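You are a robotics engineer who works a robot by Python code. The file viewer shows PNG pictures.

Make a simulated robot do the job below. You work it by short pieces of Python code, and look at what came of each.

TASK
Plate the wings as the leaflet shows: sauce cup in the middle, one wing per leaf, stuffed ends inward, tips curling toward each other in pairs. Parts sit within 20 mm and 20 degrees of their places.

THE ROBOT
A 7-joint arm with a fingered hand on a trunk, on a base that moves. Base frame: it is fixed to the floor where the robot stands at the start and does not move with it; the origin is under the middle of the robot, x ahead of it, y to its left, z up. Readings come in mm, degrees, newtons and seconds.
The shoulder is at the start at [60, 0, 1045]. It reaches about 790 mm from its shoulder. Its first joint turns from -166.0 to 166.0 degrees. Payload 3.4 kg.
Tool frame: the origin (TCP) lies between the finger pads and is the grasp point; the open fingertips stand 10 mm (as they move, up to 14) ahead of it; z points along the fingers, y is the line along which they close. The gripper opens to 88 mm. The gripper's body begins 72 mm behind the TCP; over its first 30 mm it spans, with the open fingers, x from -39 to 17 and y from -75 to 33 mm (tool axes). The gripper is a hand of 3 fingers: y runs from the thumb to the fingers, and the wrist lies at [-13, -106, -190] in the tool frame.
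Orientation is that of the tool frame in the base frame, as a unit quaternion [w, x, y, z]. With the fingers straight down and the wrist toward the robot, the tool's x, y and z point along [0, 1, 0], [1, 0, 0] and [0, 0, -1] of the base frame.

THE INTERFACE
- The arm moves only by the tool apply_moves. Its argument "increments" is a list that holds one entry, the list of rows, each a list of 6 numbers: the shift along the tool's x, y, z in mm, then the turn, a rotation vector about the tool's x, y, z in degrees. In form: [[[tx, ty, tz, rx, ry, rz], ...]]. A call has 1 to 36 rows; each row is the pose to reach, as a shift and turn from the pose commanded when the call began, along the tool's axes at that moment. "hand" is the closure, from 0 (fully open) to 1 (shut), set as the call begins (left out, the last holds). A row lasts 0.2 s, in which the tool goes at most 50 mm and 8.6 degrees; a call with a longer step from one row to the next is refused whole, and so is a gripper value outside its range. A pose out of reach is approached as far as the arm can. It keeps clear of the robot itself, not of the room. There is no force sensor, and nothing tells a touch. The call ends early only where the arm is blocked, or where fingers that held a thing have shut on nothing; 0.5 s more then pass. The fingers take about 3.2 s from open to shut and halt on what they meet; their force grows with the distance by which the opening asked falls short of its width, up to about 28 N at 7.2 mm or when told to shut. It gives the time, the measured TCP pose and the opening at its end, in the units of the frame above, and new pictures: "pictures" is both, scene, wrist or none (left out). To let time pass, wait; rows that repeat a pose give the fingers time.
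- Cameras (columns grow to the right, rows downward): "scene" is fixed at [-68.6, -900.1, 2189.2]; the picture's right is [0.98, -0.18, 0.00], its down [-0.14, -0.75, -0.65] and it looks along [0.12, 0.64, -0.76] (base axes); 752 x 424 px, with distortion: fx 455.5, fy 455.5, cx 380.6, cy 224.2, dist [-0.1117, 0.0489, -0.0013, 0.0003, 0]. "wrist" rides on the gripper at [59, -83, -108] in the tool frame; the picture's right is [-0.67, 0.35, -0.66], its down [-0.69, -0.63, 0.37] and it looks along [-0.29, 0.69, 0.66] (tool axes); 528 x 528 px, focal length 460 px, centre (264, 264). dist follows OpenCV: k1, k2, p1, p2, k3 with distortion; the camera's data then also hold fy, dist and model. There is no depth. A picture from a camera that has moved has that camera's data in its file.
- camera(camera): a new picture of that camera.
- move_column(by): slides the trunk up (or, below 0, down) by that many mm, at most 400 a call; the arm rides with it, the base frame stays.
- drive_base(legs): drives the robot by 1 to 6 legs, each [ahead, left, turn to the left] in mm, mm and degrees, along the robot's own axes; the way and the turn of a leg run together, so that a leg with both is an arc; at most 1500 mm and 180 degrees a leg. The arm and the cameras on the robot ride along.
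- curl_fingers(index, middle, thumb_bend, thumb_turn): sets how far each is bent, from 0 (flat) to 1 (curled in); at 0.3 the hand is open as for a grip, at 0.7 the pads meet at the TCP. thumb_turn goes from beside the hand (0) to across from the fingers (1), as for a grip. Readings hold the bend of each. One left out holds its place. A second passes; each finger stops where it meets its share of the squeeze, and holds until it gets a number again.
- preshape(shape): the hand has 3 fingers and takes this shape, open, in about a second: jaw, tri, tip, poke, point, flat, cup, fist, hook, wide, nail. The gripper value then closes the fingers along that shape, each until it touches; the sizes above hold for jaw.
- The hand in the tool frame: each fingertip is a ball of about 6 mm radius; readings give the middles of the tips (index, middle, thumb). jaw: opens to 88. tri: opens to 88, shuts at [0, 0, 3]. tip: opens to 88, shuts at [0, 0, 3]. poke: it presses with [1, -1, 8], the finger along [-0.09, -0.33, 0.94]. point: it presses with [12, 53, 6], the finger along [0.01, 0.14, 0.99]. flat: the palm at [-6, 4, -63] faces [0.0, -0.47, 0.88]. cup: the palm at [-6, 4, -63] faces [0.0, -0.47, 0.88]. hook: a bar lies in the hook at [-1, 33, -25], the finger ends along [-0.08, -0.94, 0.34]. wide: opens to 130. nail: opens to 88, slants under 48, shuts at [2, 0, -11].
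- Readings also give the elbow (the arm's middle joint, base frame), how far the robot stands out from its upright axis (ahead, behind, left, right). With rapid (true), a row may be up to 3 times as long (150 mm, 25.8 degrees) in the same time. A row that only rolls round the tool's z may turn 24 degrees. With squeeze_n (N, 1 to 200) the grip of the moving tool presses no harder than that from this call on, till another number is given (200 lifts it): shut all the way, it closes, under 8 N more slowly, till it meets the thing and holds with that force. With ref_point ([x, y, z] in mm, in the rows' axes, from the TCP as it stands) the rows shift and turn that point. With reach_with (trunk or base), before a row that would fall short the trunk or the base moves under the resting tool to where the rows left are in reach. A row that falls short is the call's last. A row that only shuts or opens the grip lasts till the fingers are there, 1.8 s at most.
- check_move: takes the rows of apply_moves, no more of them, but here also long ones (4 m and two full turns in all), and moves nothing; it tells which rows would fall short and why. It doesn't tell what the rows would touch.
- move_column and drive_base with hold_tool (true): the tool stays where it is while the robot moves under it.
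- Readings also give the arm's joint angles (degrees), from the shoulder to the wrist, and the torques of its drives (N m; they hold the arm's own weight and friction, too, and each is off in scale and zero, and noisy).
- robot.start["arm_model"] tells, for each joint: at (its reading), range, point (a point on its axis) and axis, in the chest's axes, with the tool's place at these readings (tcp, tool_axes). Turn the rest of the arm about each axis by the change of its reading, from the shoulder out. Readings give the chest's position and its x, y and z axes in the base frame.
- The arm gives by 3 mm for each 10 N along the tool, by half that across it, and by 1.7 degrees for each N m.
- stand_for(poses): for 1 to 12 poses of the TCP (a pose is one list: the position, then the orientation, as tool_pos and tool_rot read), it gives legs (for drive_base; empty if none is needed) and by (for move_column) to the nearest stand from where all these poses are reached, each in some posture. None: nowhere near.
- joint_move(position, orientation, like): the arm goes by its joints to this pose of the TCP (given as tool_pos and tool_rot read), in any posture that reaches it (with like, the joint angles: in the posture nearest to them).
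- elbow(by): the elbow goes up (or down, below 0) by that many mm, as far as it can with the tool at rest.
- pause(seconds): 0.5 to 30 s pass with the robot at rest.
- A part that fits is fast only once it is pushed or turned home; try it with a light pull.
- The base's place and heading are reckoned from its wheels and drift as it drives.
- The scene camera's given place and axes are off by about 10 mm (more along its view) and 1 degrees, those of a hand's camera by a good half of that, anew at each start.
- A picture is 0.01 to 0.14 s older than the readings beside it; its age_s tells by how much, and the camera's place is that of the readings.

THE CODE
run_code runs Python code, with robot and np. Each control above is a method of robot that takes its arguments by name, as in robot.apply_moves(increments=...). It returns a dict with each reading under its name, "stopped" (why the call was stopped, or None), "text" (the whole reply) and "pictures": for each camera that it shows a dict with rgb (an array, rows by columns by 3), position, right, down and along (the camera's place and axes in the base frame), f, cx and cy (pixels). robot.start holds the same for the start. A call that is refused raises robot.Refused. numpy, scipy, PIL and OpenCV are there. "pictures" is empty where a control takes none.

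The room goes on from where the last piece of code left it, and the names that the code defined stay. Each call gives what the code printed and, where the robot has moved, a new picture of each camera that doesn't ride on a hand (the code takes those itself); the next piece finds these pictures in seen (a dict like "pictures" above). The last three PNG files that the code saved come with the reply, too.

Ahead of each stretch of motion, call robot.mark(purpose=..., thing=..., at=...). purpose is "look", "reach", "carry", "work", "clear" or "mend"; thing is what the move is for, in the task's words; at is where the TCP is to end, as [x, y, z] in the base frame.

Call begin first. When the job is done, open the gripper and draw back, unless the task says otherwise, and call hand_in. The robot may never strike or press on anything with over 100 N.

Request:
begin()

```text
The code runs in /workdir/runs/start0.
time: 0.0
tool_pos: [301.1, -307.4, 1120.1]
tool_rot: [0.0, 0.707, 0.707, 0.0]
width: 87.7
shape: jaw
bend: [0.3, 0.3, 0.3, 0.97]
fingertips: [[4.8, 49.1, 1.7], [-9.2, 49.9, 2.8], [0.2, -50.2, 1.4]]
joint angles: [60.2, 0.4, -6.7, 95.2, 35.7, 71.8, -74.6]
joint torques: [0.37, -6.48, 0.22, -3.98, 0.37, 0.04, 0.14]
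elbow: [73.2, -32.4, 1302.8]
trunk travel left (down, up): [-518.0, 72.0]
robot x, y, heading: [0.9, -2.1, 0.1]
stands out: [366.0, 245.0, 237.0, 364.0]
chest position: [-1.2, -0.4, 1045.2]
chest axes: [[1.0, 0.0, 0.0007], [0.0, 1.0, -0.0001], [-0.0007, 0.0001, 1.0]]
at 0 s; pictures: scene
```

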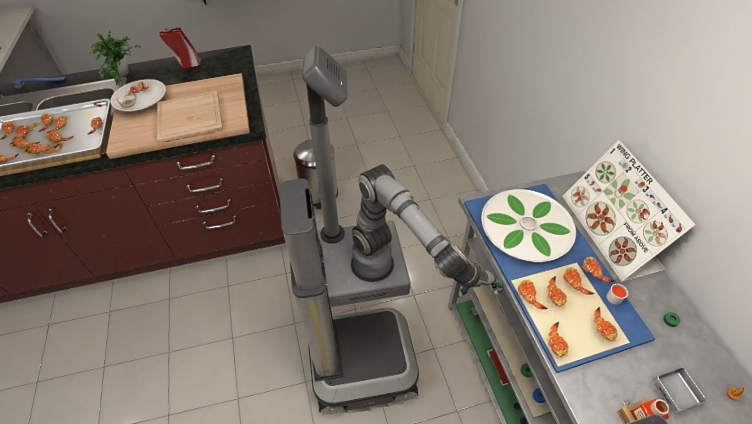

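```python
from PIL import Image
import cv2
s=robot.start
print({k:(v if k not in('pictures','text') else None) for k,v in s.items()})
p=s['pictures']['scene']
print({k:v for k,v in p.items() if k!='rgb'})
Image.fromarray(p['rgb']).crop((450,120,750,400)).resize((1200,1120),Image.BICUBIC).save('a.png')
w=robot.camera(camera='wrist')
pw=w['pictures']['wrist']
print({k:v for k,v in pw.items() if k!='rgb'})
Image.fromarray(pw['rgb']).save('w.png')
```

```text
{'stopped': None, 'text': None, 'time': 0.0, 'tool_pos': [301.1, -307.4, 1120.1], 'tool_rot': [0.0, 0.707, 0.707, 0.0], 'width': 87.7, 'shape': 'jaw', 'bend': [0.3, 0.3, 0.3, 0.97], 'fingertips': [[4.8, 49.1, 1.7], [-9.2, 49.9, 2.8], [0.2, -50.2, 1.4]], 'joint angles': [60.2, 0.4, -6.7, 95.2, 35.7, 71.8, -74.6], 'joint torques': [0.37, -6.48, 0.22, -3.98, 0.37, 0.04, 0.14], 'elbow': [73.2, -32.4, 1302.8], 'trunk travel left (down, up)': [-518.0, 72.0], 'robot x, y, heading': [0.9, -2.1, 0.1], 'stands out': [366.0, 245.0, 237.0, 364.0], 'chest position': [-1.2, -0.4, 1045.2], 'chest axes': [[1.0, 0.0, 0.0007], [0.0, 1.0, -0.0001], [-0.0007, 0.0001, 1.0]], 'pictures': None, 'arm_model': {'at': [60.23, 0.39, -6.74, 95.16, 35.69, 71.84, -74.57], 'range': [[-164.0, 164.0], [-84.0, 118.0], [-147.0, 147.0], [2.0, 147.0], [-164.0, 164.0], [-115.0, 115.0], [-172.0, 172.0]], 'point': [[60.6, -0.1, -153.2], [60.7, -0.1, 0.3], [61.0, -0.6, 78.4], [75.2, -33.2, 260.4], [115.2, -127.3, 284.9], [197.4, -320.7, 264.4], [239.5, -320.7, 208.5]], 'axis': [[-0.0007, 0.0001, -1.0], [0.868, 0.4966, -0.0005], [0.004, -0.006, 1.0], [0.9203, 0.3912, -0.0014], [0.3893, -0.916, -0.097], [0.7703, 0.266, 0.5796], [0.6012, 0.0, -0.7991]], 'slides': [False, False, False, False, False, False, False], 'tcp': [303.2, -308.1, 74.5], 'tool_axes': [[0.0001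, 1.0, 0.0], [1.0, -0.0001, -0.0007], [-0.0007, 0.0, -1.0]]}}
{'position': array([ -68.6, -900.1, 2189.2]), 'right': array([ 0.9829, -0.1841,  0.    ]), 'down': array([-0.1398, -0.7465, -0.6505]), 'along': array([ 0.1197,  0.6394, -0.7595]), 'f': 455.5, 'cx': 380.6, 'cy': 224.2, 'fy': 455.5, 'dist': array([-0.1117,  0.0489, -0.0013,  0.0003,  0.    ]), 'model': 'radial', 'age_s': 0.042}
{'position': array([ 218.6, -247.6, 1227.8]), 'right': array([ 0.3474, -0.6705,  0.6556]), 'down': array([-0.629 , -0.6851, -0.3674]), 'along': array([ 0.6954, -0.2847, -0.6597]), 'f': 460.5, 'cx': 264.0, 'cy': 264.0, 'age_s': 0.035}
at 0 s; pictures: a.png, w.png
```

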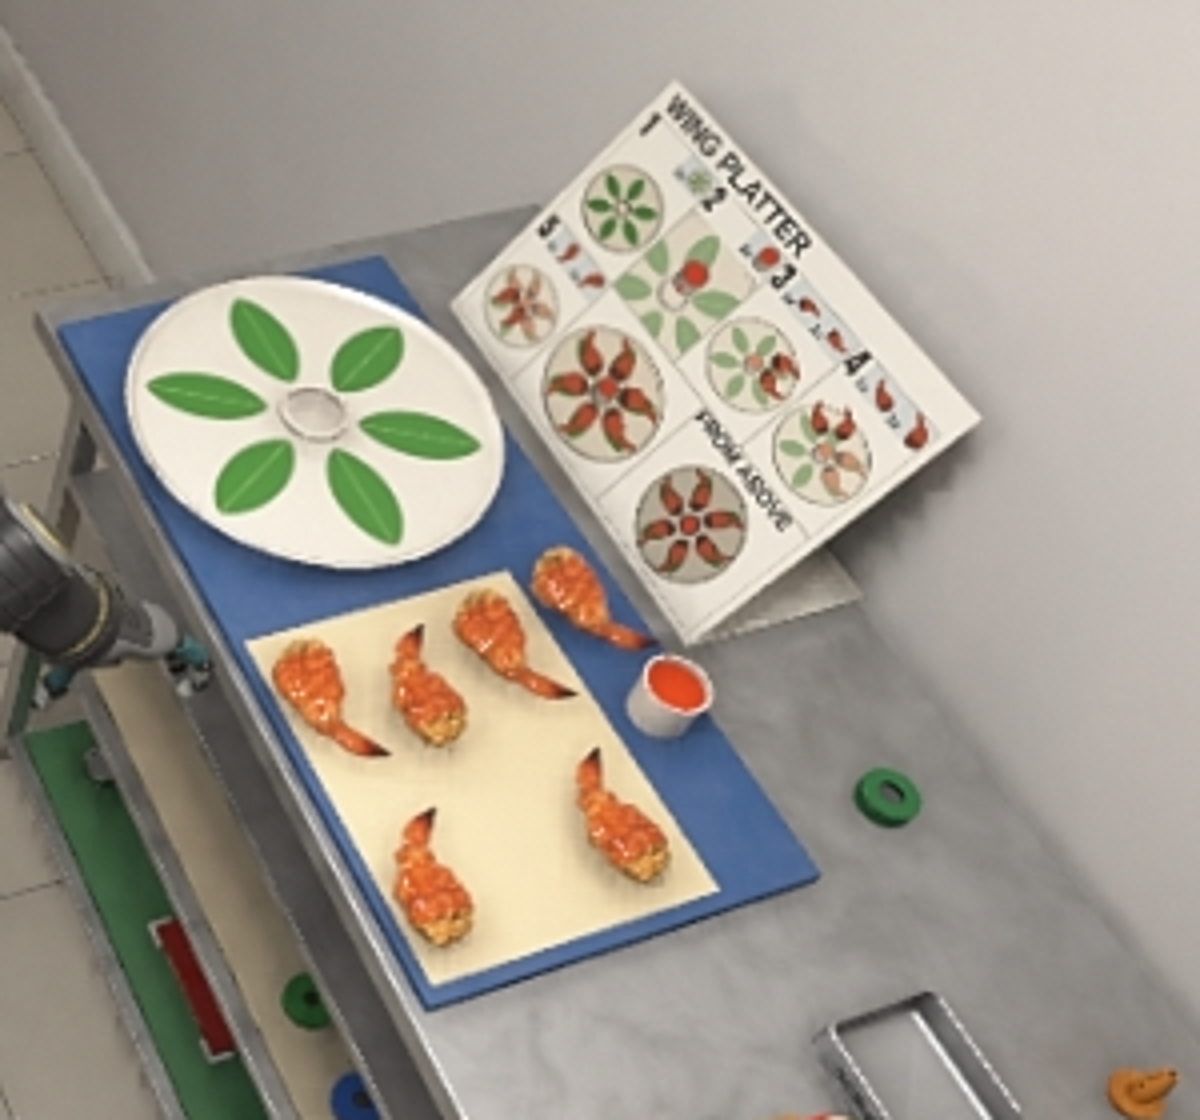

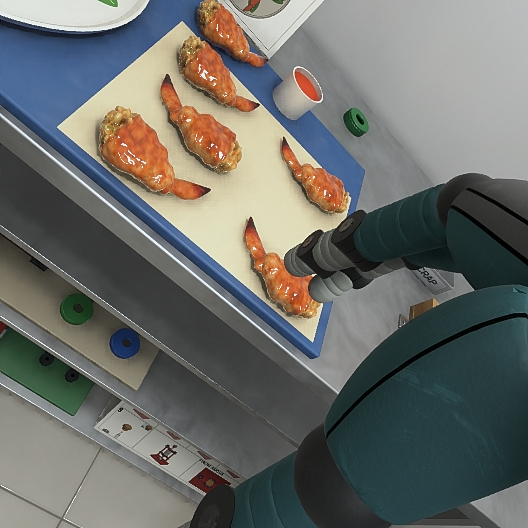

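```python
from scipy.spatial.transform import Rotation as Rot
def ray(c,u,v):
    if c.get('dist') is not None:
        K=np.array([[c['f'],0,c['cx']],[0,c.get('fy',c['f']),c['cy']],[0,0,1]])
        x,y=cv2.undistortPoints(np.array([[[u,v]]],float),K,np.array(c['dist']))[0,0]
    else:
        x,y=(u-c['cx'])/c['f'],(v-c['cy'])/c['f']
    d=x*np.array(c['right'])+y*np.array(c['down'])+np.array(c['along'])
    return np.array(c['position'],float),d/np.linalg.norm(d)
def onz(c,u,v,z):
    o,d=ray(c,u,v); return o+d*(z-o[2])/d[2]
def proj(c,P):
    P=np.asarray(P,float); D=P-np.array(c['position'])
    x=D@np.array(c['right']);y=D@np.array(c['down']);z=D@np.array(c['along'])
    x=x/z;y=y/z
    if c.get('dist') is not None:
        k1,k2,p1,p2,k3=c['dist'];r2=x*x+y*y;k=1+k1*r2+k2*r2**2+k3*r2**3
        x,y=x*k+2*p1*x*y+p2*(r2+2*x*x),y*k+p1*(r2+2*y*y)+2*p2*x*y
    return np.stack([c['cx']+c['f']*x,c['cy']+c.get('fy',c['f'])*y],-1)
def tri(obs):
    A=np.zeros((3,3));b=np.zeros(3);R=[]
    for c,u,v in obs:
        o,d=ray(c,u,v);M=np.eye(3)-np.outer(d,d);A+=M;b+=M@o;R.append((M,o))
    P=np.linalg.solve(A,b)
    return P,[float(np.linalg.norm(M@(P-o))) for M,o in R]
def crop(c,box,k,name,grid=None):
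    im=Image.fromarray(c['rgb']).crop(box).resize(((box[2]-box[0])*k,(box[3]-box[1])*k),Image.BICUBIC)
    a=np.array(im)
    if grid:
        for u in range((box[0]//grid+1)*grid,box[2],grid):
            X=int((u-box[0]+.5)*k);a[:12,X]=(255,255,0);cv2.putText(a,str(u),(X+2,22),0,.4,(255,255,0))
        for v in range((box[1]//grid+1)*grid,box[3],grid):
            Y=int((v-box[1]+.5)*k);a[Y,:12]=(255,255,0);cv2.putText(a,str(v),(14,Y+4),0,.4,(255,255,0))
    Image.fromarray(a).save(name)
def ortho(c,z,xr,yr,res,name=None,grid=50):
    # picture: up=+x, left=+y
    xs=np.arange(xr[1],xr[0],-res);ys=np.arange(yr[1],yr[0],-res)
    X,Y=np.meshgrid(xs,ys,indexing='ij')
    uv=proj(c,np.stack([X,Y,np.full_like(X,z)],-1)).astype(np.float32)
    a=cv2.remap(c['rgb'],uv[...,0],uv[...,1],cv2.INTER_CUBIC)
    b=a.copy()
    if grid:
        for x in np.arange(np.ceil(xr[0]/grid)*grid,xr[1],grid):
            r=int((xr[1]-x)/res)
            if r<b.shape[0]: b[r,::4]=(0,255,255);cv2.putText(b,str(int(x)),(2,r-2),0,.4,(0,255,255))
        for y in np.arange(np.ceil(yr[0]/grid)*grid,yr[1],grid):
            r=int((yr[1]-y)/res)
            if r<b.shape[1]: b[::4,r]=(0,255,255);cv2.putText(b,str(int(y)),(r+2,12),0,.4,(0,255,255))
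    if name: Image.fromarray(b).save(name)
    return a
S0=p;W0=pw
f=lambda x,y:(450+x/4-.5,120+y/4-.5)
for n,a,b in [('paper nl',f(246,641),(57,127)),('paper fl',f(510,571),(183,21)),('paper nr',f(436,985),(313,342)),('mat fr',f(819,875),(365,169)),('mat nr',f(430,1006),(319,353)),('leaflet',f(688,645),(269,58)),('cup',f(677,684),(308,84)),('ring',f(890,793),(359,120))]:
    print(n,tri([(S0,*a),(W0,*b)]))
src=np.float32([f(674,80),f(983,418),f(688,645),f(451,303)])
H=cv2.getPerspectiveTransform(src,np.float32([[0,0],[1400,0],[1400,1000],[0,1000]]))
Image.fromarray(cv2.warpPerspective(S0['rgb'],H,(1400,1000),flags=cv2.INTER_LANCZOS4)).save('a.png')
crop(W0,(30,0,400,370),3,'w.png',50)
```

```text
paper nl (array([ 517.80402404, -150.88802902,  894.72764448]), [12.63928618459932, 12.639286184599268])
paper fl (array([ 782.72215539, -126.68046851,  895.74524627]), [9.924558706930238, 9.924558706930116])
paper nr (array([ 537.0871224 , -475.55826121,  913.07792425]), [12.960845019350602, 12.960845019350657])
mat fr (array([ 884.90574821, -455.35001523,  909.78664863]), [8.758363121307529, 8.758363121307406])
mat nr (array([ 528.88862007, -488.19168407,  912.53882603]), [10.236756268836123, 10.236756268835833])
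leaflet (array([ 903.19446857, -230.14120177,  894.48078902]), [10.010392222038623, 10.01039222203895])
cup (array([ 832.45724508, -291.4252397 ,  949.55933284]), [9.65042680191043, 9.650426801910575])
ring (array([ 982.37416027, -404.89018787,  911.48558348]), [10.600441487725258, 10.60044148772521])
at 0 s; pictures: a.png, w.png
```

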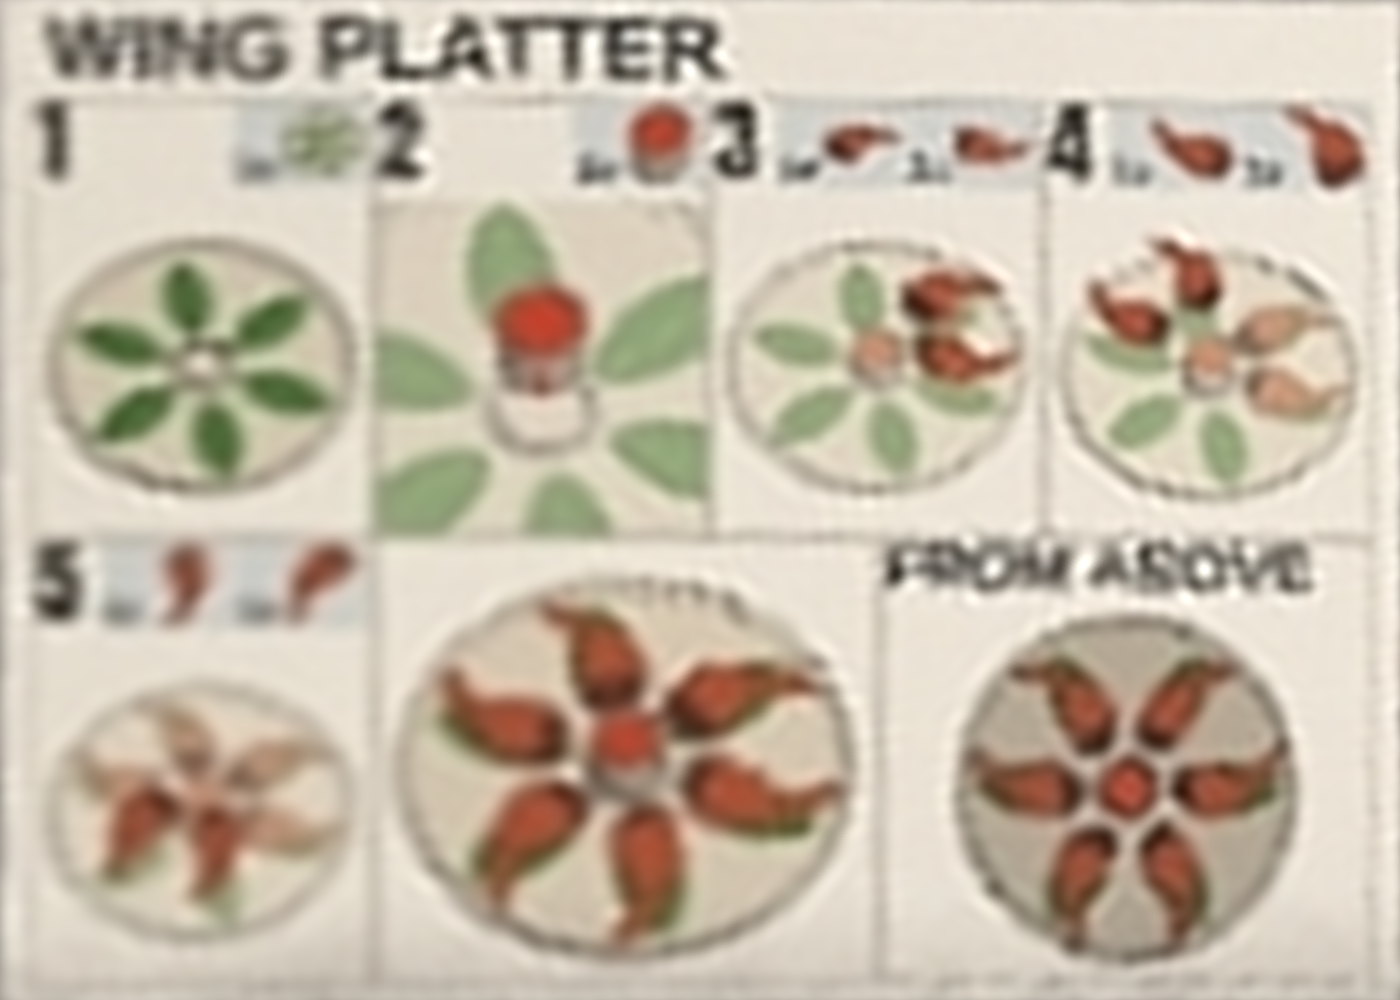

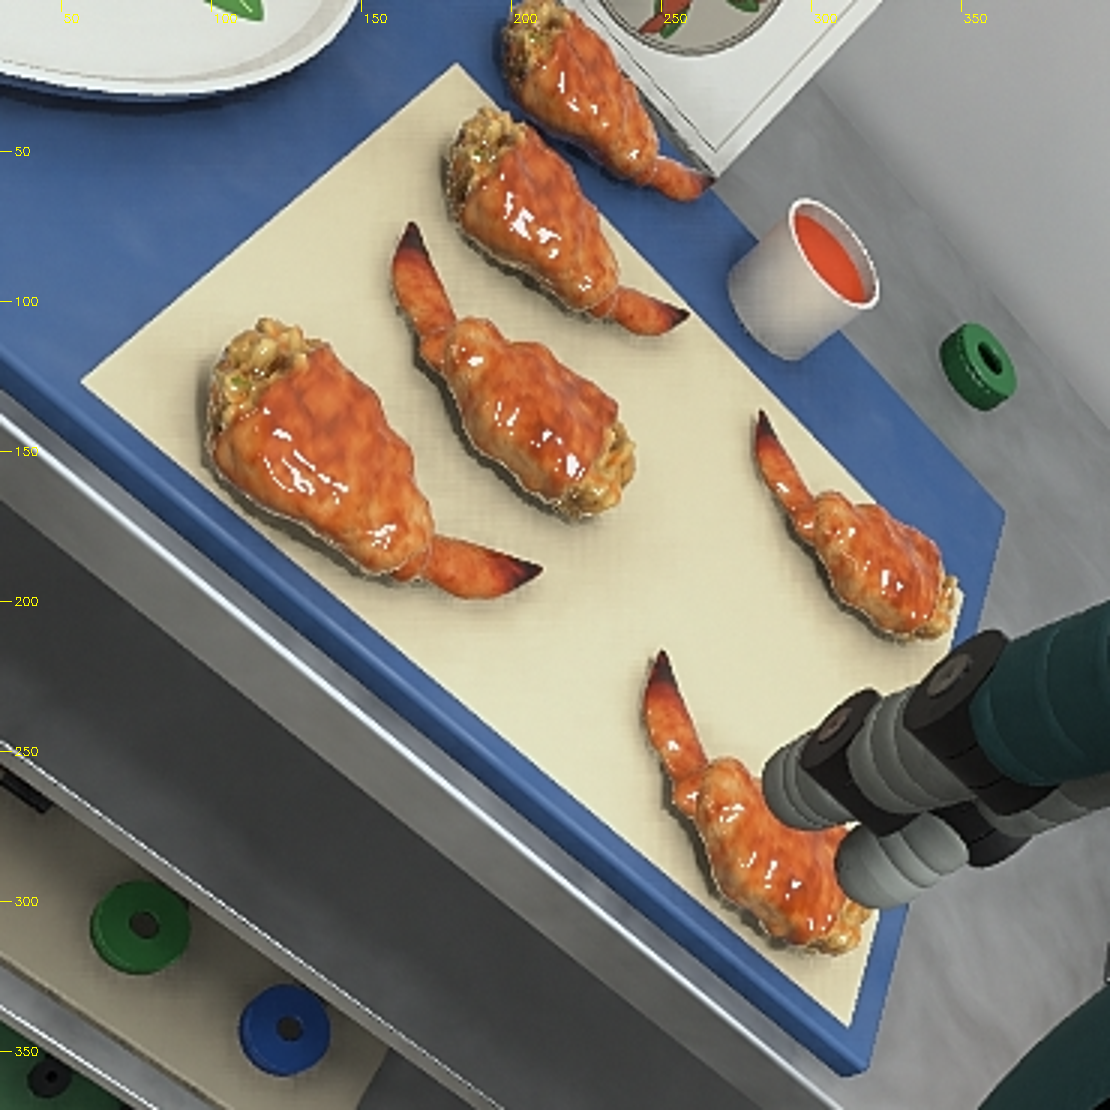

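```python
ortho(S0,905,(450,1050),(-550,400),0.8,'a.png')
ortho(W0,905,(450,1050),(-550,400),0.8,'w.png')
# hand in the scene picture
Rt=Rot.from_quat([.707,.707,0,0]).as_matrix()
for t in s['fingertips']: print(proj(S0,np.array(s['tool_pos'])+Rt@np.array(t)),proj(W0,np.array(s['tool_pos'])+Rt@np.array(t)))
crop(S0,(420,230,530,320),10,'b.png',10)
```

```text
[489.92334612 293.72121085] [291.91768566 251.41232747]
[491.79584626 298.15879555] [313.43055919 275.44938433]
[455.96365789 301.07106883] [179.90862053 514.4932802 ]
at 0 s; pictures: a.png, w.png, b.png
```

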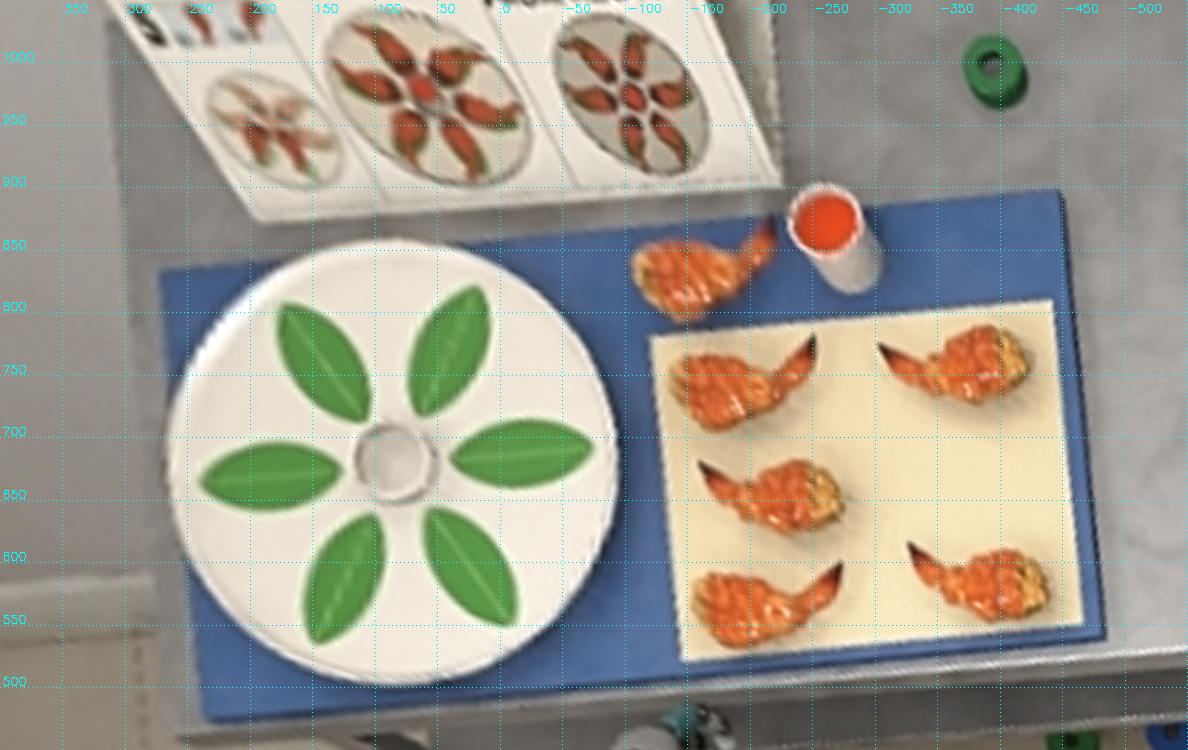

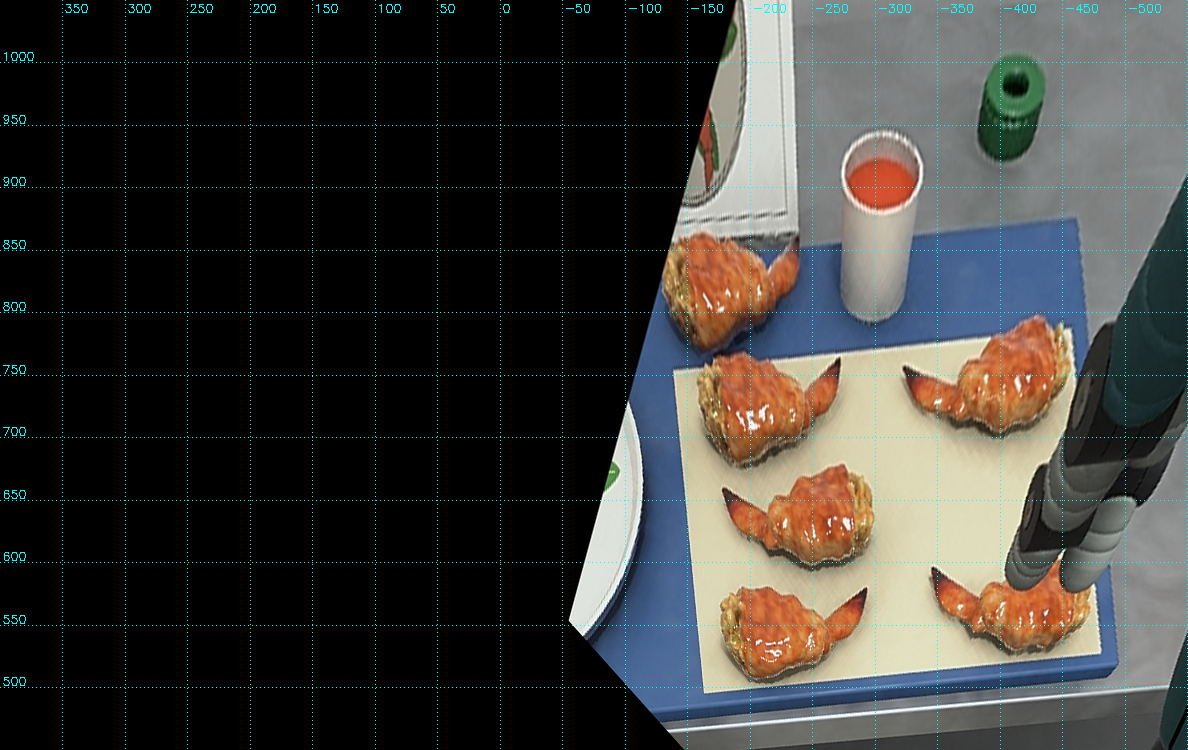

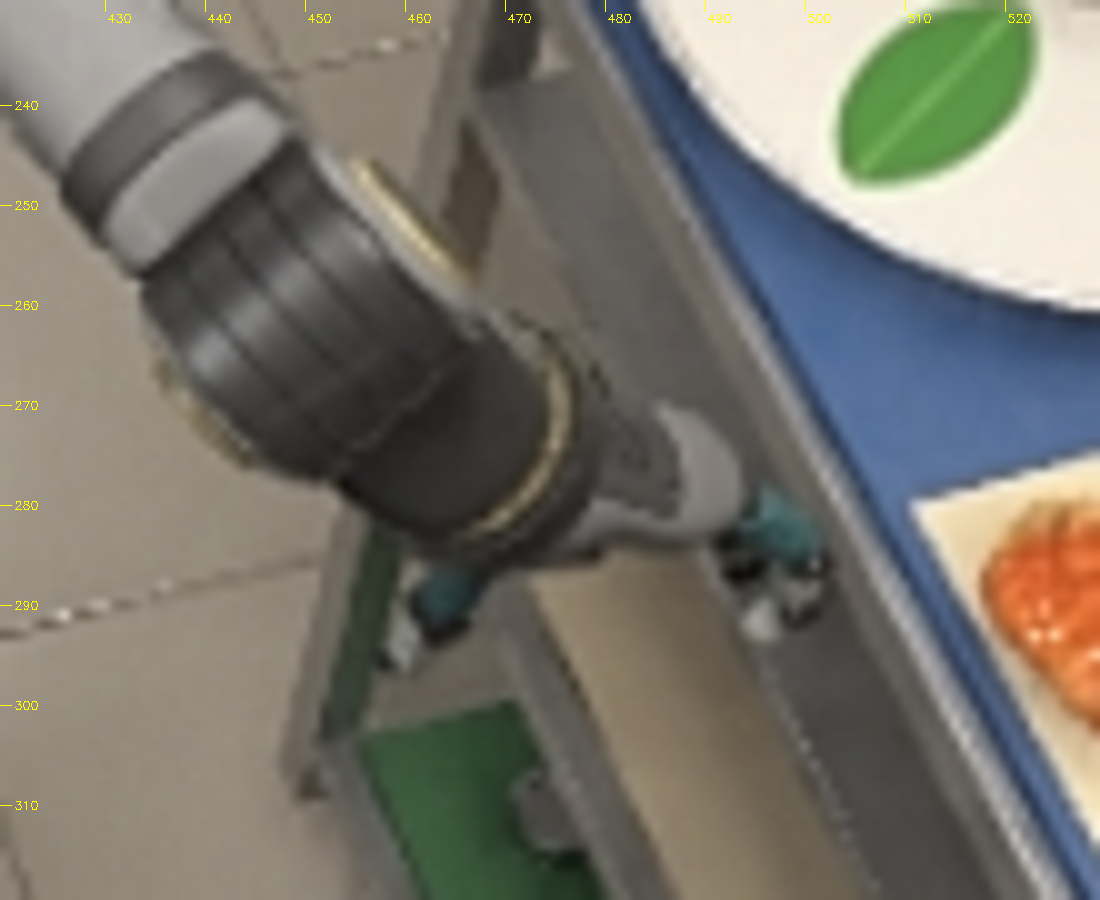

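```python
from scipy.optimize import least_squares
np.set_printoptions(precision=1,suppress=True,linewidth=160)
def adj(c,x):
    d=dict(c);R=np.array([c['right'],c['down'],c['along']]).T
    R2=R@Rot.from_rotvec(np.radians(x[3:6])).as_matrix()
    d['position']=np.array(c['position'])+R@x[:3];d['right'],d['down'],d['along']=R2.T
    return d
pairs=[(f(246,641),(57,127)),(f(510,571),(182,20.5)),(f(436,985),(312.5,342)),(f(819,875),(364.5,170.5))]
tips=[np.array(s['tool_pos'])+Rt@np.array(t) for t in s['fingertips']]
def res(x):
    Sc=adj(S0,x[:6]);Wc=adj(W0,x[6:12]);r=[]
    for i,(a,b) in enumerate(pairs):
        P=[x[13+2*i],x[14+2*i],x[12]]
        r+=list((proj(Sc,P)-a)/.5)+list((proj(Wc,P)-b)/.7)
    r+=list((proj(Sc,tips[1])-(495.5,291.7))/.8)+list((proj(Sc,tips[2])-(459.5,295))/.8)
    r+=list((proj(Wc,tips[1])-(323,288))/3)
    r+=list(x[:3]/10)+list(x[3:6]/1)+list(x[6:9]/5)+list(x[9:12]/.6)
    return r
x0=np.r_[np.zeros(12),905,np.concatenate([onz(W0,*b,905)[:2] for a,b in pairs])]
o=least_squares(res,x0);print(o.x,o.fun)
Sc=adj(S0,o.x[:6]);xs_=o.x[:6];xw_=o.x[6:12]
crop(S0,(260,200,560,424),4,'b.png',20)
for z in (0,100,200,300): print(z,onz(Sc,418,388,z),onz(Sc,398,312,z),onz(Sc,316,400,z))
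```

```text
[  -0.1    4.7   -2.5   -0.6   -0.5    0.    -1.6   -5.5    7.7   -0.3   -0.2   -0.1  896.8  504.3 -160.2  761.6 -135.8  536.6 -479.7  879.2 -458. ] [-0.   0.2 -0.  -0.1 -0.1 -0.3  0.1  0.1 -1.   0.6  0.4 -0.6  0.5 -0.5 -0.4  0.6  0.4  0.2  0.6 -0.3 -0.4  0.1 -0.   0.5 -0.2 -0.6 -0.5  0.  -0.3 -1.1  1.5
 -0.4 -0.4 -0.2]
0 [ 235.6 -154.1    0. ] [224.6 276.7   0. ] [-260.2 -124.2    0. ]
100 [ 221.7 -188.4  100. ] [211.1 222.7 100. ] [-251.5 -159.9  100. ]
200 [ 207.7 -222.7  200. ] [197.7 168.7 200. ] [-242.8 -195.6  200. ]
300 [ 193.8 -257.   300. ] [184.3 114.7 300. ] [-234.  -231.3  300. ]
at 0 s; pictures: b.png
```

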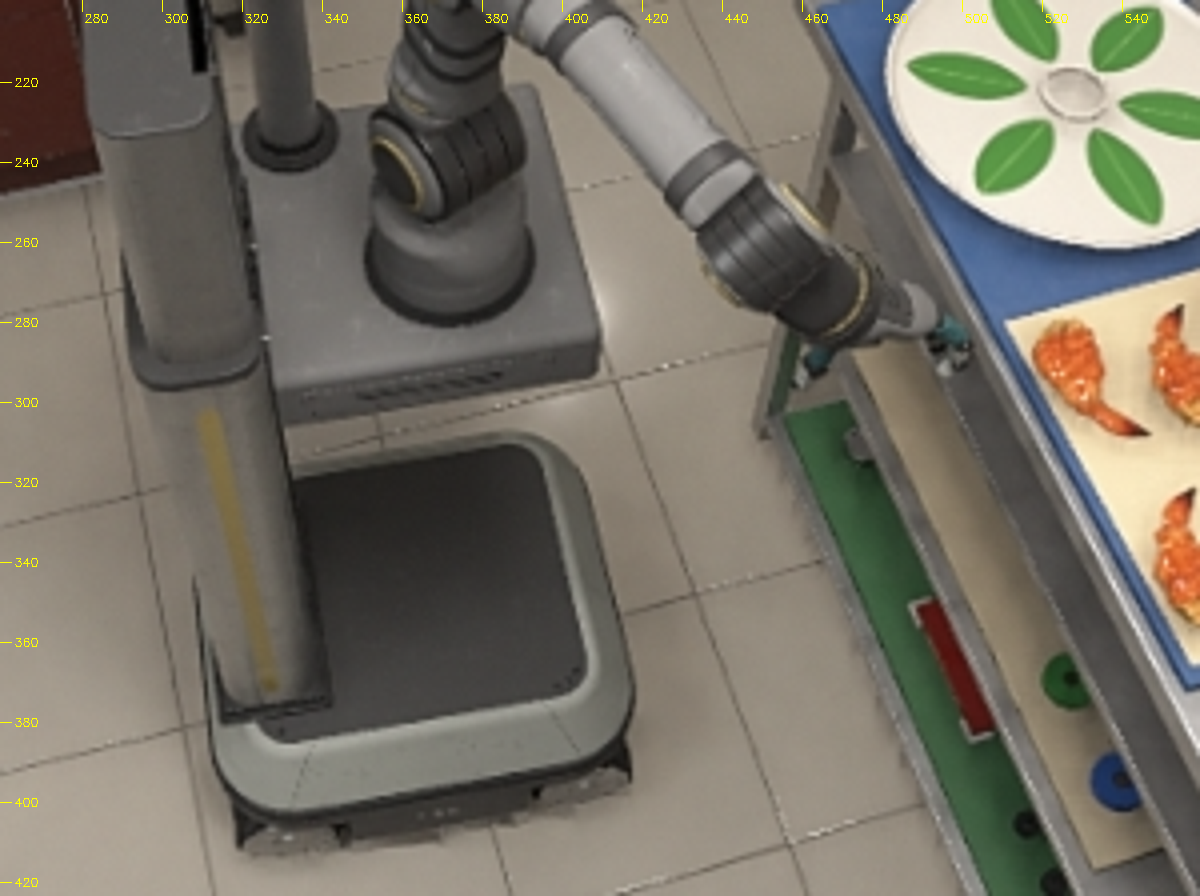

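```python
print('table edge',onz(Sc,459,198,885),onz(Sc,567,400,885),'leg',onz(Sc,450,309,0),'shelf',[onz(Sc,454,304,z) for z in (100,150)],[onz(Sc,499,423,z) for z in (100,150)])
print('deck',[onz(Sc,409,283,z) for z in (750,800)],'wheel',onz(Sc,417,395,0),onz(Sc,418,375,150))
am=s['arm_model'];q0=np.array(am['at']);PT=np.array(am['point']);AX=np.array(am['axis']);AX/=np.linalg.norm(AX,axis=1)[:,None]
RG=np.array(am['range']);T0=np.array(am['tcp']);R0=np.array(am['tool_axes']).T
def rv(a,t):
    K=np.array([[0,-a[2],a[1]],[a[2],0,-a[0]],[-a[1],a[0],0]]);return np.eye(3)+np.sin(t)*K+(1-np.cos(t))*K@K
def fk(q,full=False):
    R=np.eye(3);t=np.zeros(3);pts=[]
    for i in range(7):
        pts.append(R@PT[i]+t)
        Ri=rv(AX[i],np.radians(q[i]-q0[i]));t=t+R@(PT[i]-Ri@PT[i]);R=R@Ri
    return (R@T0+t,R@R0,np.array(pts)) if full else (R@T0+t,R@R0)
RD=np.array([[0,1,0],[1,0,0],[0,0,-1.]]).T
def Rz(a): return Rot.from_euler('z',a,degrees=True).as_matrix()
def Ry(psi): return Rz(psi)@RD
def ik(P,R,qs,chest,hd=0,w=.02):
    Pc=Rz(-hd)@(np.array(P)-chest);Rc=Rz(-hd)@R
    def r(q):
        p,Rq=fk(q);return np.r_[p-Pc,300*Rot.from_matrix(Rq@Rc.T).as_rotvec(),w*(q-qs)]
    o=least_squares(r,np.clip(qs,RG[:,0]+.1,RG[:,1]-.1),bounds=(RG[:,0],RG[:,1]))
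    return o.x,np.linalg.norm(o.fun[:6])
ortho(Sc,900,(400,1000),(-550,400),0.8,'a.png')
chest=np.array([175,-90,1100.])
C=np.array([660,70.])
def tgt(a,r=88): 
    t=np.radians(a+4.5);return np.r_[C+r*np.array([np.sin(t),-np.cos(t)]),925]
qn=np.array([0,30,0,80,0,20,0.])
L=[('cup',(822,-295,935),0),('cup-20',(822,-295,935),-20),('A1',(545,-205,915),4.5),('A1r',(545,-205,915),184.5),('A3',(810,-165,915),4.5),('B3',(745,-410,915),4.5),('B1r',(565,-420,915),184.5),('B2r',(635,-255,915),184.5),
('0',tgt(0),4.5),('60',tgt(60),-115.5),('60r',tgt(60),64.5),('120',tgt(120),124.5),('120r',tgt(120),-55.5),('180',tgt(180),4.5),('240',tgt(240),-115.5),('300',tgt(300),124.5)]
rng=np.random.default_rng(0)
for n,P,psi in L:
    out=[]
    for q5,q6,q7 in [(0,40,0),(90,60,-90),(-90,60,90),(90,-60,-90),(-90,-60,90),(0,90,160),(0,90,-160)]:
        q,e=ik(P,Ry(psi),np.array([0,40,0,70,q5,q6,q7]),chest,4.5)
        out.append((round(e,1),q))
    print(n,psi)
    last=[]
    for e,q in sorted(out,key=lambda t:t[0]):
        if all(np.abs(q-l).max()>60 for l in last): print('   ',e,q);last.append(q)
```

```text
table edge [443.6 248.5 885. ] [ 526.2 -578.3  885. ] leg [506.8 241.7   0. ] shelf [array([509.1, 214.1, 100. ]), array([495.3, 187.3, 150. ])] [array([ 540.6, -415.6,  100. ]), array([ 525.9, -427.3,  150. ])]
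deck [array([188.7, -16.2, 750. ]), array([179.7, -47.1, 800. ])] wheel [ 223.  -187.1   -0. ] [ 228.6 -145.4  150. ]
cup 0
    0.0 [ 36.8  55.6  14.   59.6   8.9  32.5 -33.9]
    0.0 [ 57.3  69.7  60.8  59.6 -54.9  40.4  -3.5]
    0.0 [  10.8   60.   -36.3   59.6 -113.8  -44.3  121.9]
cup-20 -20
    0.0 [24.  51.4 -2.6 65.7  5.3 26.  -4.4]
    0.0 [ 49.4  59.4  43.7  65.7 -58.   34.7  29.5]
    0.0 [  49.4   59.4   43.7   65.7  122.   -34.7 -150.5]
    0.0 [  -0.3   61.2  -48.    65.7 -115.2  -37.2  145.8]
    58.1 [   6.3   57.8  -26.3   59.6 -164.   -30.6 -172. ]
A1 4.5
    0.0 [  16.9    6.6  -22.2  143.5   91.2   24.4 -122.8]
    0.0 [120.2  47.6  84.9 143.5 -88.6  19.7  33.1]
    0.0 [ 16.9   6.6 -22.2 143.5 -88.8 -24.4  57.2]
A1r 184.5
    0.0 [  55.6   46.5   48.7   98.7  -36.    91.3 -172. ]
    0.0 [ 14.   35.   -4.8  98.7  -8.5  81.9 165.1]
    0.0 [ 27.1  35.4  11.3  98.7 164.  -83.2  -8.6]
    0.0 [ -19.6   46.3  -48.5   98.7 -164.   -83.2  -35.9]
A3 4.5
    0.0 [ 27.2  46.2  15.3  80.7   2.7  18.8 -22.3]
    0.0 [ -6.3  50.4 -33.8  80.7  69.5  32.2 -63. ]
    0.0 [ 51.1  59.7  54.4  80.7 -63.6  29.6  20.1]
    0.0 [  51.1   59.7   54.3   80.7  116.4  -29.6 -159.9]
    0.0 [  -6.3   50.4  -33.8   80.7 -110.5  -32.3  117.1]
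B3 4.5
    0.0 [ 56.   59.4  21.2  58.4  14.1  39.2 -58. ]
    0.0 [  35.9   58.8  -17.5   58.4 -123.5  -47.7  104.6]
B1r 184.5
    0.0 [ 41.7  58.6   2.6  56.6 -24.9  94.6 144.9]
    0.0 [ 41.7  58.6   2.6  56.6 155.1 -94.6 -35.1]
    0.0 [  17.7   67.9  -48.8   56.6 -164.   -93.1  -54.8]
    75.5 [  80.4   79.7   79.5   82.2  -81.3  115.  -172. ]
B2r 184.5
    0.0 [ 23.6  55.8   4.9  61.9 -15.8  97.8 163.2]
    0.0 [ 23.8  55.8   5.1  61.9 164.  -97.8 -16.7]
    0.0 [   0.1   62.3  -39.8   61.9 -164.   -97.8  -34.8]
    7.6 [  54.    75.9   70.6   65.3  -64.5  115.  -172. ]
0 4.5
    0.0 [-11.9  17.8  -8.8 124.3   1.4   1.2   3. ]
    0.0 [ 10.3  18.2  14.9 124.3 -80.8   6.1  81. ]
    0.0 [ 10.2  18.2  14.8 124.3  99.1  -6.  -98.9]
60 -115.5
    4.9 [-20.2  81.3 -19.9  14.   -7.3 110.8 131.4]
    4.9 [ -14.7   81.4   22.2   14.1  133.  -112.9  -44.3]
    110.5 [  18.7   80.3   80.5   77.1  -84.8  115.  -172. ]
60r 64.5
    0.0 [ 31.7  50.3  42.5  84.4   3.5  37.3 -68.6]
    0.0 [ 48.2  78.7  81.5  84.4 -58.2  50.3 -33.6]
    0.0 [  -8.8   42.9  -15.7   84.4 -120.2  -51.1   80.1]
    0.0 [ 47.3  74.4  77.2  84.4 128.4 -47.2 143.6]
120 124.5
    5.0 [  -5.    81.5   22.6   14.    12.5   97.5 -108.6]
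    5.1 [ -10.3   81.2  -18.1   14.  -128.1  -99.8   67.6]
    195.1 [-43.1  63.5 -61.1  97.9  90.   92.9 172. ]
120r -55.5
    0.0 [-47.7  55.7 -31.8  67.5 -12.8  60.8  94.9]
    0.0 [-25.5  51.6   6.3  67.5 134.1 -68.5 -70.1]
    0.0 [ -65.7   81.6  -81.4   67.5 -135.   -68.2 -112.7]
180 4.5
    0.0 [-65.4  32.9 -40.2 110.5  -0.8  11.9  36.6]
    0.0 [-85.6  52.2 -68.4 110.5  69.7  24.7 -18.3]
    0.0 [ -7.6  29.   26.7 110.4 -76.9  29.5  93.3]
    0.0 [ -7.6  29.   26.7 110.5 103.1 -29.5 -86.7]
240 -115.5
    0.0 [-53.5  47.8 -29.7  80.8   2.   87.7 145.7]
    0.0 [-27.6  44.2   8.2  80.8 159.7 -90.2 -18.4]
    0.1 [   9.    73.    74.5   80.8  -65.4  114.8 -172. ]
300 124.5
    0.0 [  40.4   45.4   50.7   99.4   -0.3   65.2 -114.3]
    0.0 [   6.1   33.3    6.1   99.4 -150.2  -70.7   43.7]
    85.7 [-53.   75.1 -82.3 113.3  83.6 115.  172. ]
at 0 s; pictures: a.png
```

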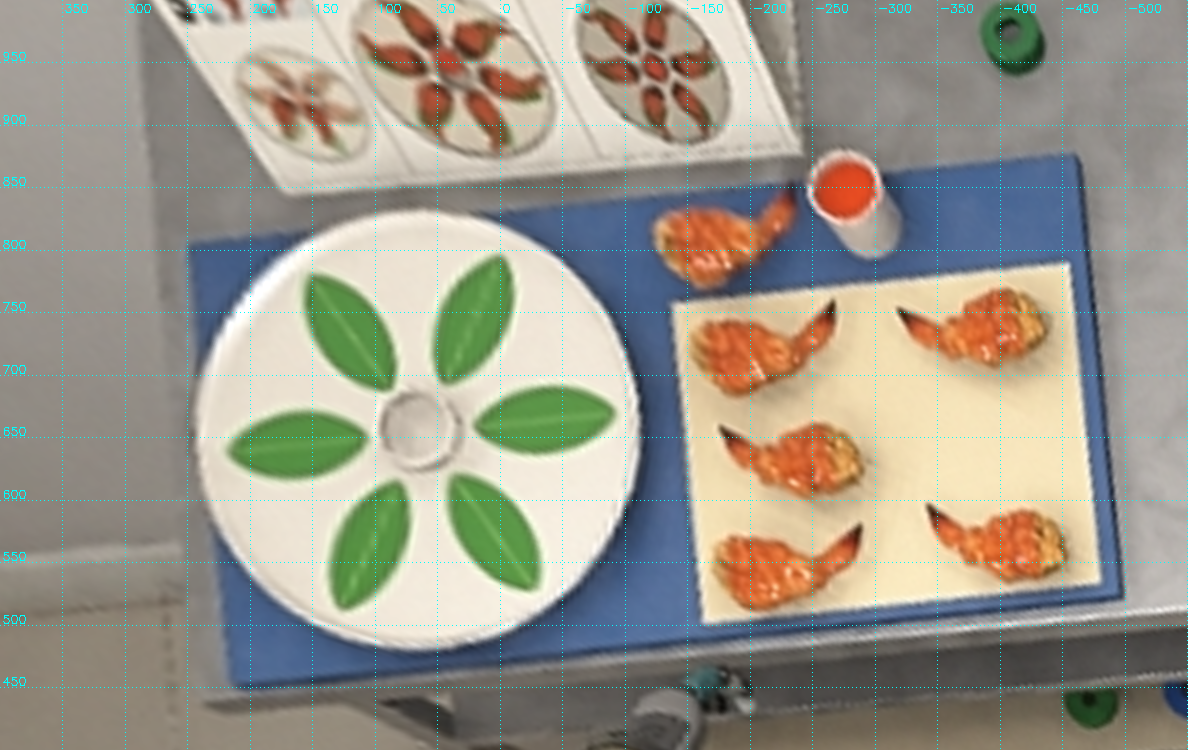

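```python
C=np.array([652,60.])
L=[('cup',(818,-297,935),0),('A1',(535,-205,915),4.5),('A3',(800,-170,915),4.5),('B3',(735,-405,915),4.5),('0',tgt(0),4.5),('60',tgt(60),-115.5),('120',tgt(120),124.5),('180',tgt(180),4.5),('240',tgt(240),-115.5),('300',tgt(300),124.5)]
for ch in ([200,-50,1045],[200,-50,1100]):
  print(ch)
  for n,P,psi in L:
    q,e=ik(P,Ry(psi),np.array([0,40,0,70,0,60,-psi]),np.array(ch,float),4.5)
    print('  ',n,round(e,1),q)
print(onz(Sc,*f(451,303),886),onz(Sc,*f(688,645),886))
for z in (1000,1050,1100): print(onz(Sc,*f(674,80),z),onz(Sc,*f(983,418),z))
```

```text
[200, -50, 1045]
   cup 0.0 [ 41.4  49.1  12.1  60.   14.4  40.1 -40. ]
   A1 0.0 [ 16.9  -6.4 -33.7 142.   55.3  30.2 -97. ]
   A3 0.0 [ 34.7  35.7  15.7  87.   13.2  24.7 -34.9]
   B3 0.0 [ 58.3  53.1  15.5  57.5  21.5  48.2 -62.9]
   0 0.0 [  5.9   2.4   0.8 131.2  17.8  10.  -21.7]
   60 0.0 [-19.7  52.5 -11.3  55.9 -18.3  97.2 132.5]
   120 0.0 [   3.4   55.2   14.6   51.7   21.6   89.8 -116.4]
   180 0.1 [-28.8   9.   -1.8 122.9 -48.7  21.   69.1]
   240 0.0 [-28.7  26.8   2.4  97.6 -18.   89.2 156.9]
   300 0.0 [  11.7   20.5    4.   107.1   27.7   78.4 -139.6]
[200, -50, 1100]
   cup 0.0 [ 43.9  54.1  16.3  62.7  11.5  33.1 -41.4]
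   A1 0.1 [  28.6    6.5  -22.8  143.6   82.3   30.6 -124.8]
   A3 0.0 [ 39.   42.9  21.6  88.3   5.2  17.2 -31.8]
   B3 0.0 [ 60.7  58.7  19.8  59.3  18.5  41.8 -65.1]
   0 0.0 [ 22.   12.2  17.4 133.   -3.4  -1.5  -2.7]
   60 0.0 [-20.   57.2 -11.5  58.2 -17.2  90.8 135.2]
   120 0.0 [   3.7   59.7   14.7   54.3   20.8   83.8 -119.7]
   180 0.0 [-73.1  25.7 -49.9 124.6   8.2   5.5  24. ]
   240 0.0 [-31.1  33.2  -0.6  99.2 -17.1  81.2 158.4]
   300 0.0 [  14.4   27.6    7.2  108.8   27.    70.1 -142.6]
[857.1 186.3 886. ] [ 889.2 -233.8  886. ]
[1152.6  347.  1000. ] [1194.4 -128.4 1000. ]
[1101.1  294.3 1050. ] [1141.2 -161.1 1050. ]
[1049.7  241.6 1100. ] [1088.  -193.8 1100. ]
at 0 s; pictures: none, as the robot has not moved
```

```python
robot.mark(purpose="reach",thing="sauce cup",at=[818,-297,935])
r=robot.drive_base(legs=[[192,-55,4.5]])
print(r['text'])
S1=r['pictures']['scene']
W1=robot.camera(camera='wrist')['pictures']['wrist']
crop(W1,(0,0,528,528),2,'w.png',50)
```

```text
time: 1.9
tool_pos: [518.7, -332.3, 1118.5]
tool_rot: [0.001, 0.68, 0.733, 0.0]
width: 87.8
shape: jaw
bend: [0.3, 0.3, 0.3, 0.97]
fingertips: [[4.8, 49.1, 1.7], [-9.2, 49.9, 2.8], [0.2, -50.2, 1.4]]
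joint angles: [60.2, 0.4, -6.7, 95.2, 35.7, 71.8, -74.6]
joint torques: [0.45, -6.36, 0.19, -4.02, 0.37, -0.01, 0.16]
elbow: [269.5, -75.3, 1307.3]
trunk travel left (down, up): [-518.0, 72.0]
robot x, y, heading: [197.9, -45.7, 4.2]
stands out: [366.0, 276.0, 266.0, 364.0]
chest position: [194.6, -48.1, 1045.3]
chest axes: [[0.9972, 0.0743, 0.0005], [-0.0743, 0.9972, 0.0], [-0.0005, 0.0, 1.0]]
at 2 s; pictures: scene, w.png
```

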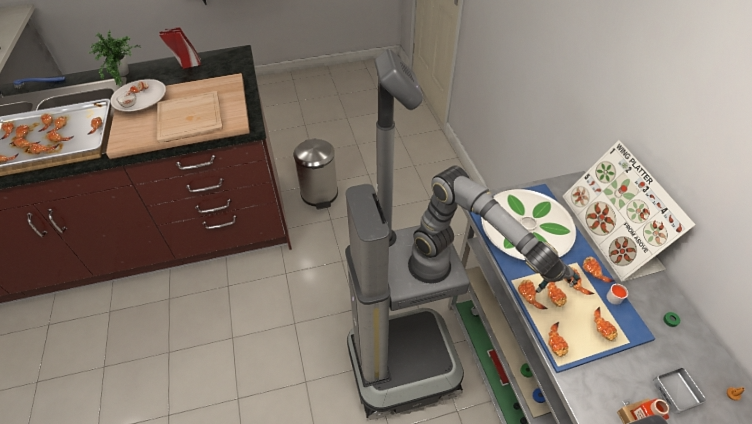

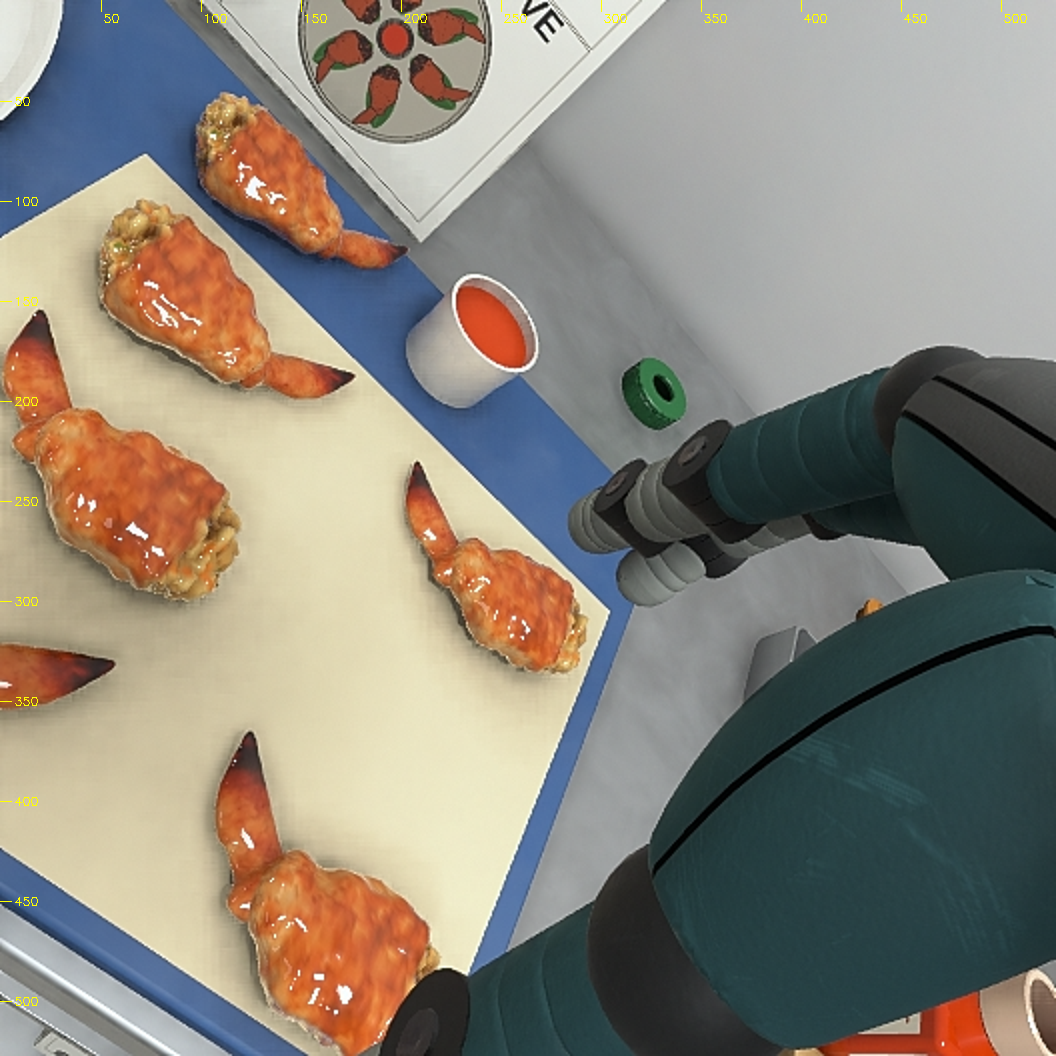

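```python
def sheet(items,name,h=12,k=10):
    ims=[]
    for c,(u,v),lab in items:
        M=np.float32([[1/k,0,u-h+.5/k],[0,1/k,v-h+.5/k]])
        a=cv2.warpAffine(c['rgb'],M,(2*h*k,2*h*k),flags=cv2.INTER_CUBIC|cv2.WARP_INVERSE_MAP)
        cv2.drawMarker(a,(h*k,h*k),(0,255,255),0,14,1);cv2.putText(a,lab,(3,14),0,.5,(255,255,0));ims.append(a)
    n=5
    while len(ims)%n: ims.append(np.zeros_like(ims[0]))
    Image.fromarray(np.vstack([np.hstack(ims[i:i+n]) for i in range(0,len(ims),n)])).save(name)
g=lambda x,y:(x/2-.5,y/2-.5)
h3=lambda x,y:(30+x/3-.5,y/3-.5)
OBS={'W0':{'pfl':h3(457,62),'pnl':h3(81,381),'pnr':h3(848,1027),'lf':h3(717,177),'tA1':h3(543,569),'tA2':h3(690,314),'tA3':h3(716,180),'tB2':h3(412,221),'tB3':h3(761,409),'tB1':h3(662,649),'mfr':h3(1005,513)},
'W1':{'pfl':g(147,153),'pfr':g(611,610),'lf':g(421,242),'tA1':g(116,663),'tA2':g(355,375),'tA3':g(409,249),'tB2':g(41,309),'tB3':g(417,461),'tB1':g(250,730)},
'S0':{'pnl':f(246,641),'pfl':f(510,571),'pnr':f(436,985),'pfr':f(720,889),'lf':f(688,645),'mfr':f(819,875),'tA1':f(391,754),'tA2':f(578,694),'tB2':f(421,623),'tB3':f(597,746),'tB1':f(435,806)}}
CAM={'W0':W0,'W1':W1,'S0':S0}
sheet([(CAM[c],uv,c+k) for c in ('W0','W1') for k,uv in OBS[c].items()],'a.png')
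sheet([(CAM[c],uv,c+k) for c in ('S0',) for k,uv in OBS[c].items()],'b.png')
crop(W1,(190,120,380,320),6,'w.png',10)
```

```text
at 2 s; pictures: a.png, b.png, w.png
```

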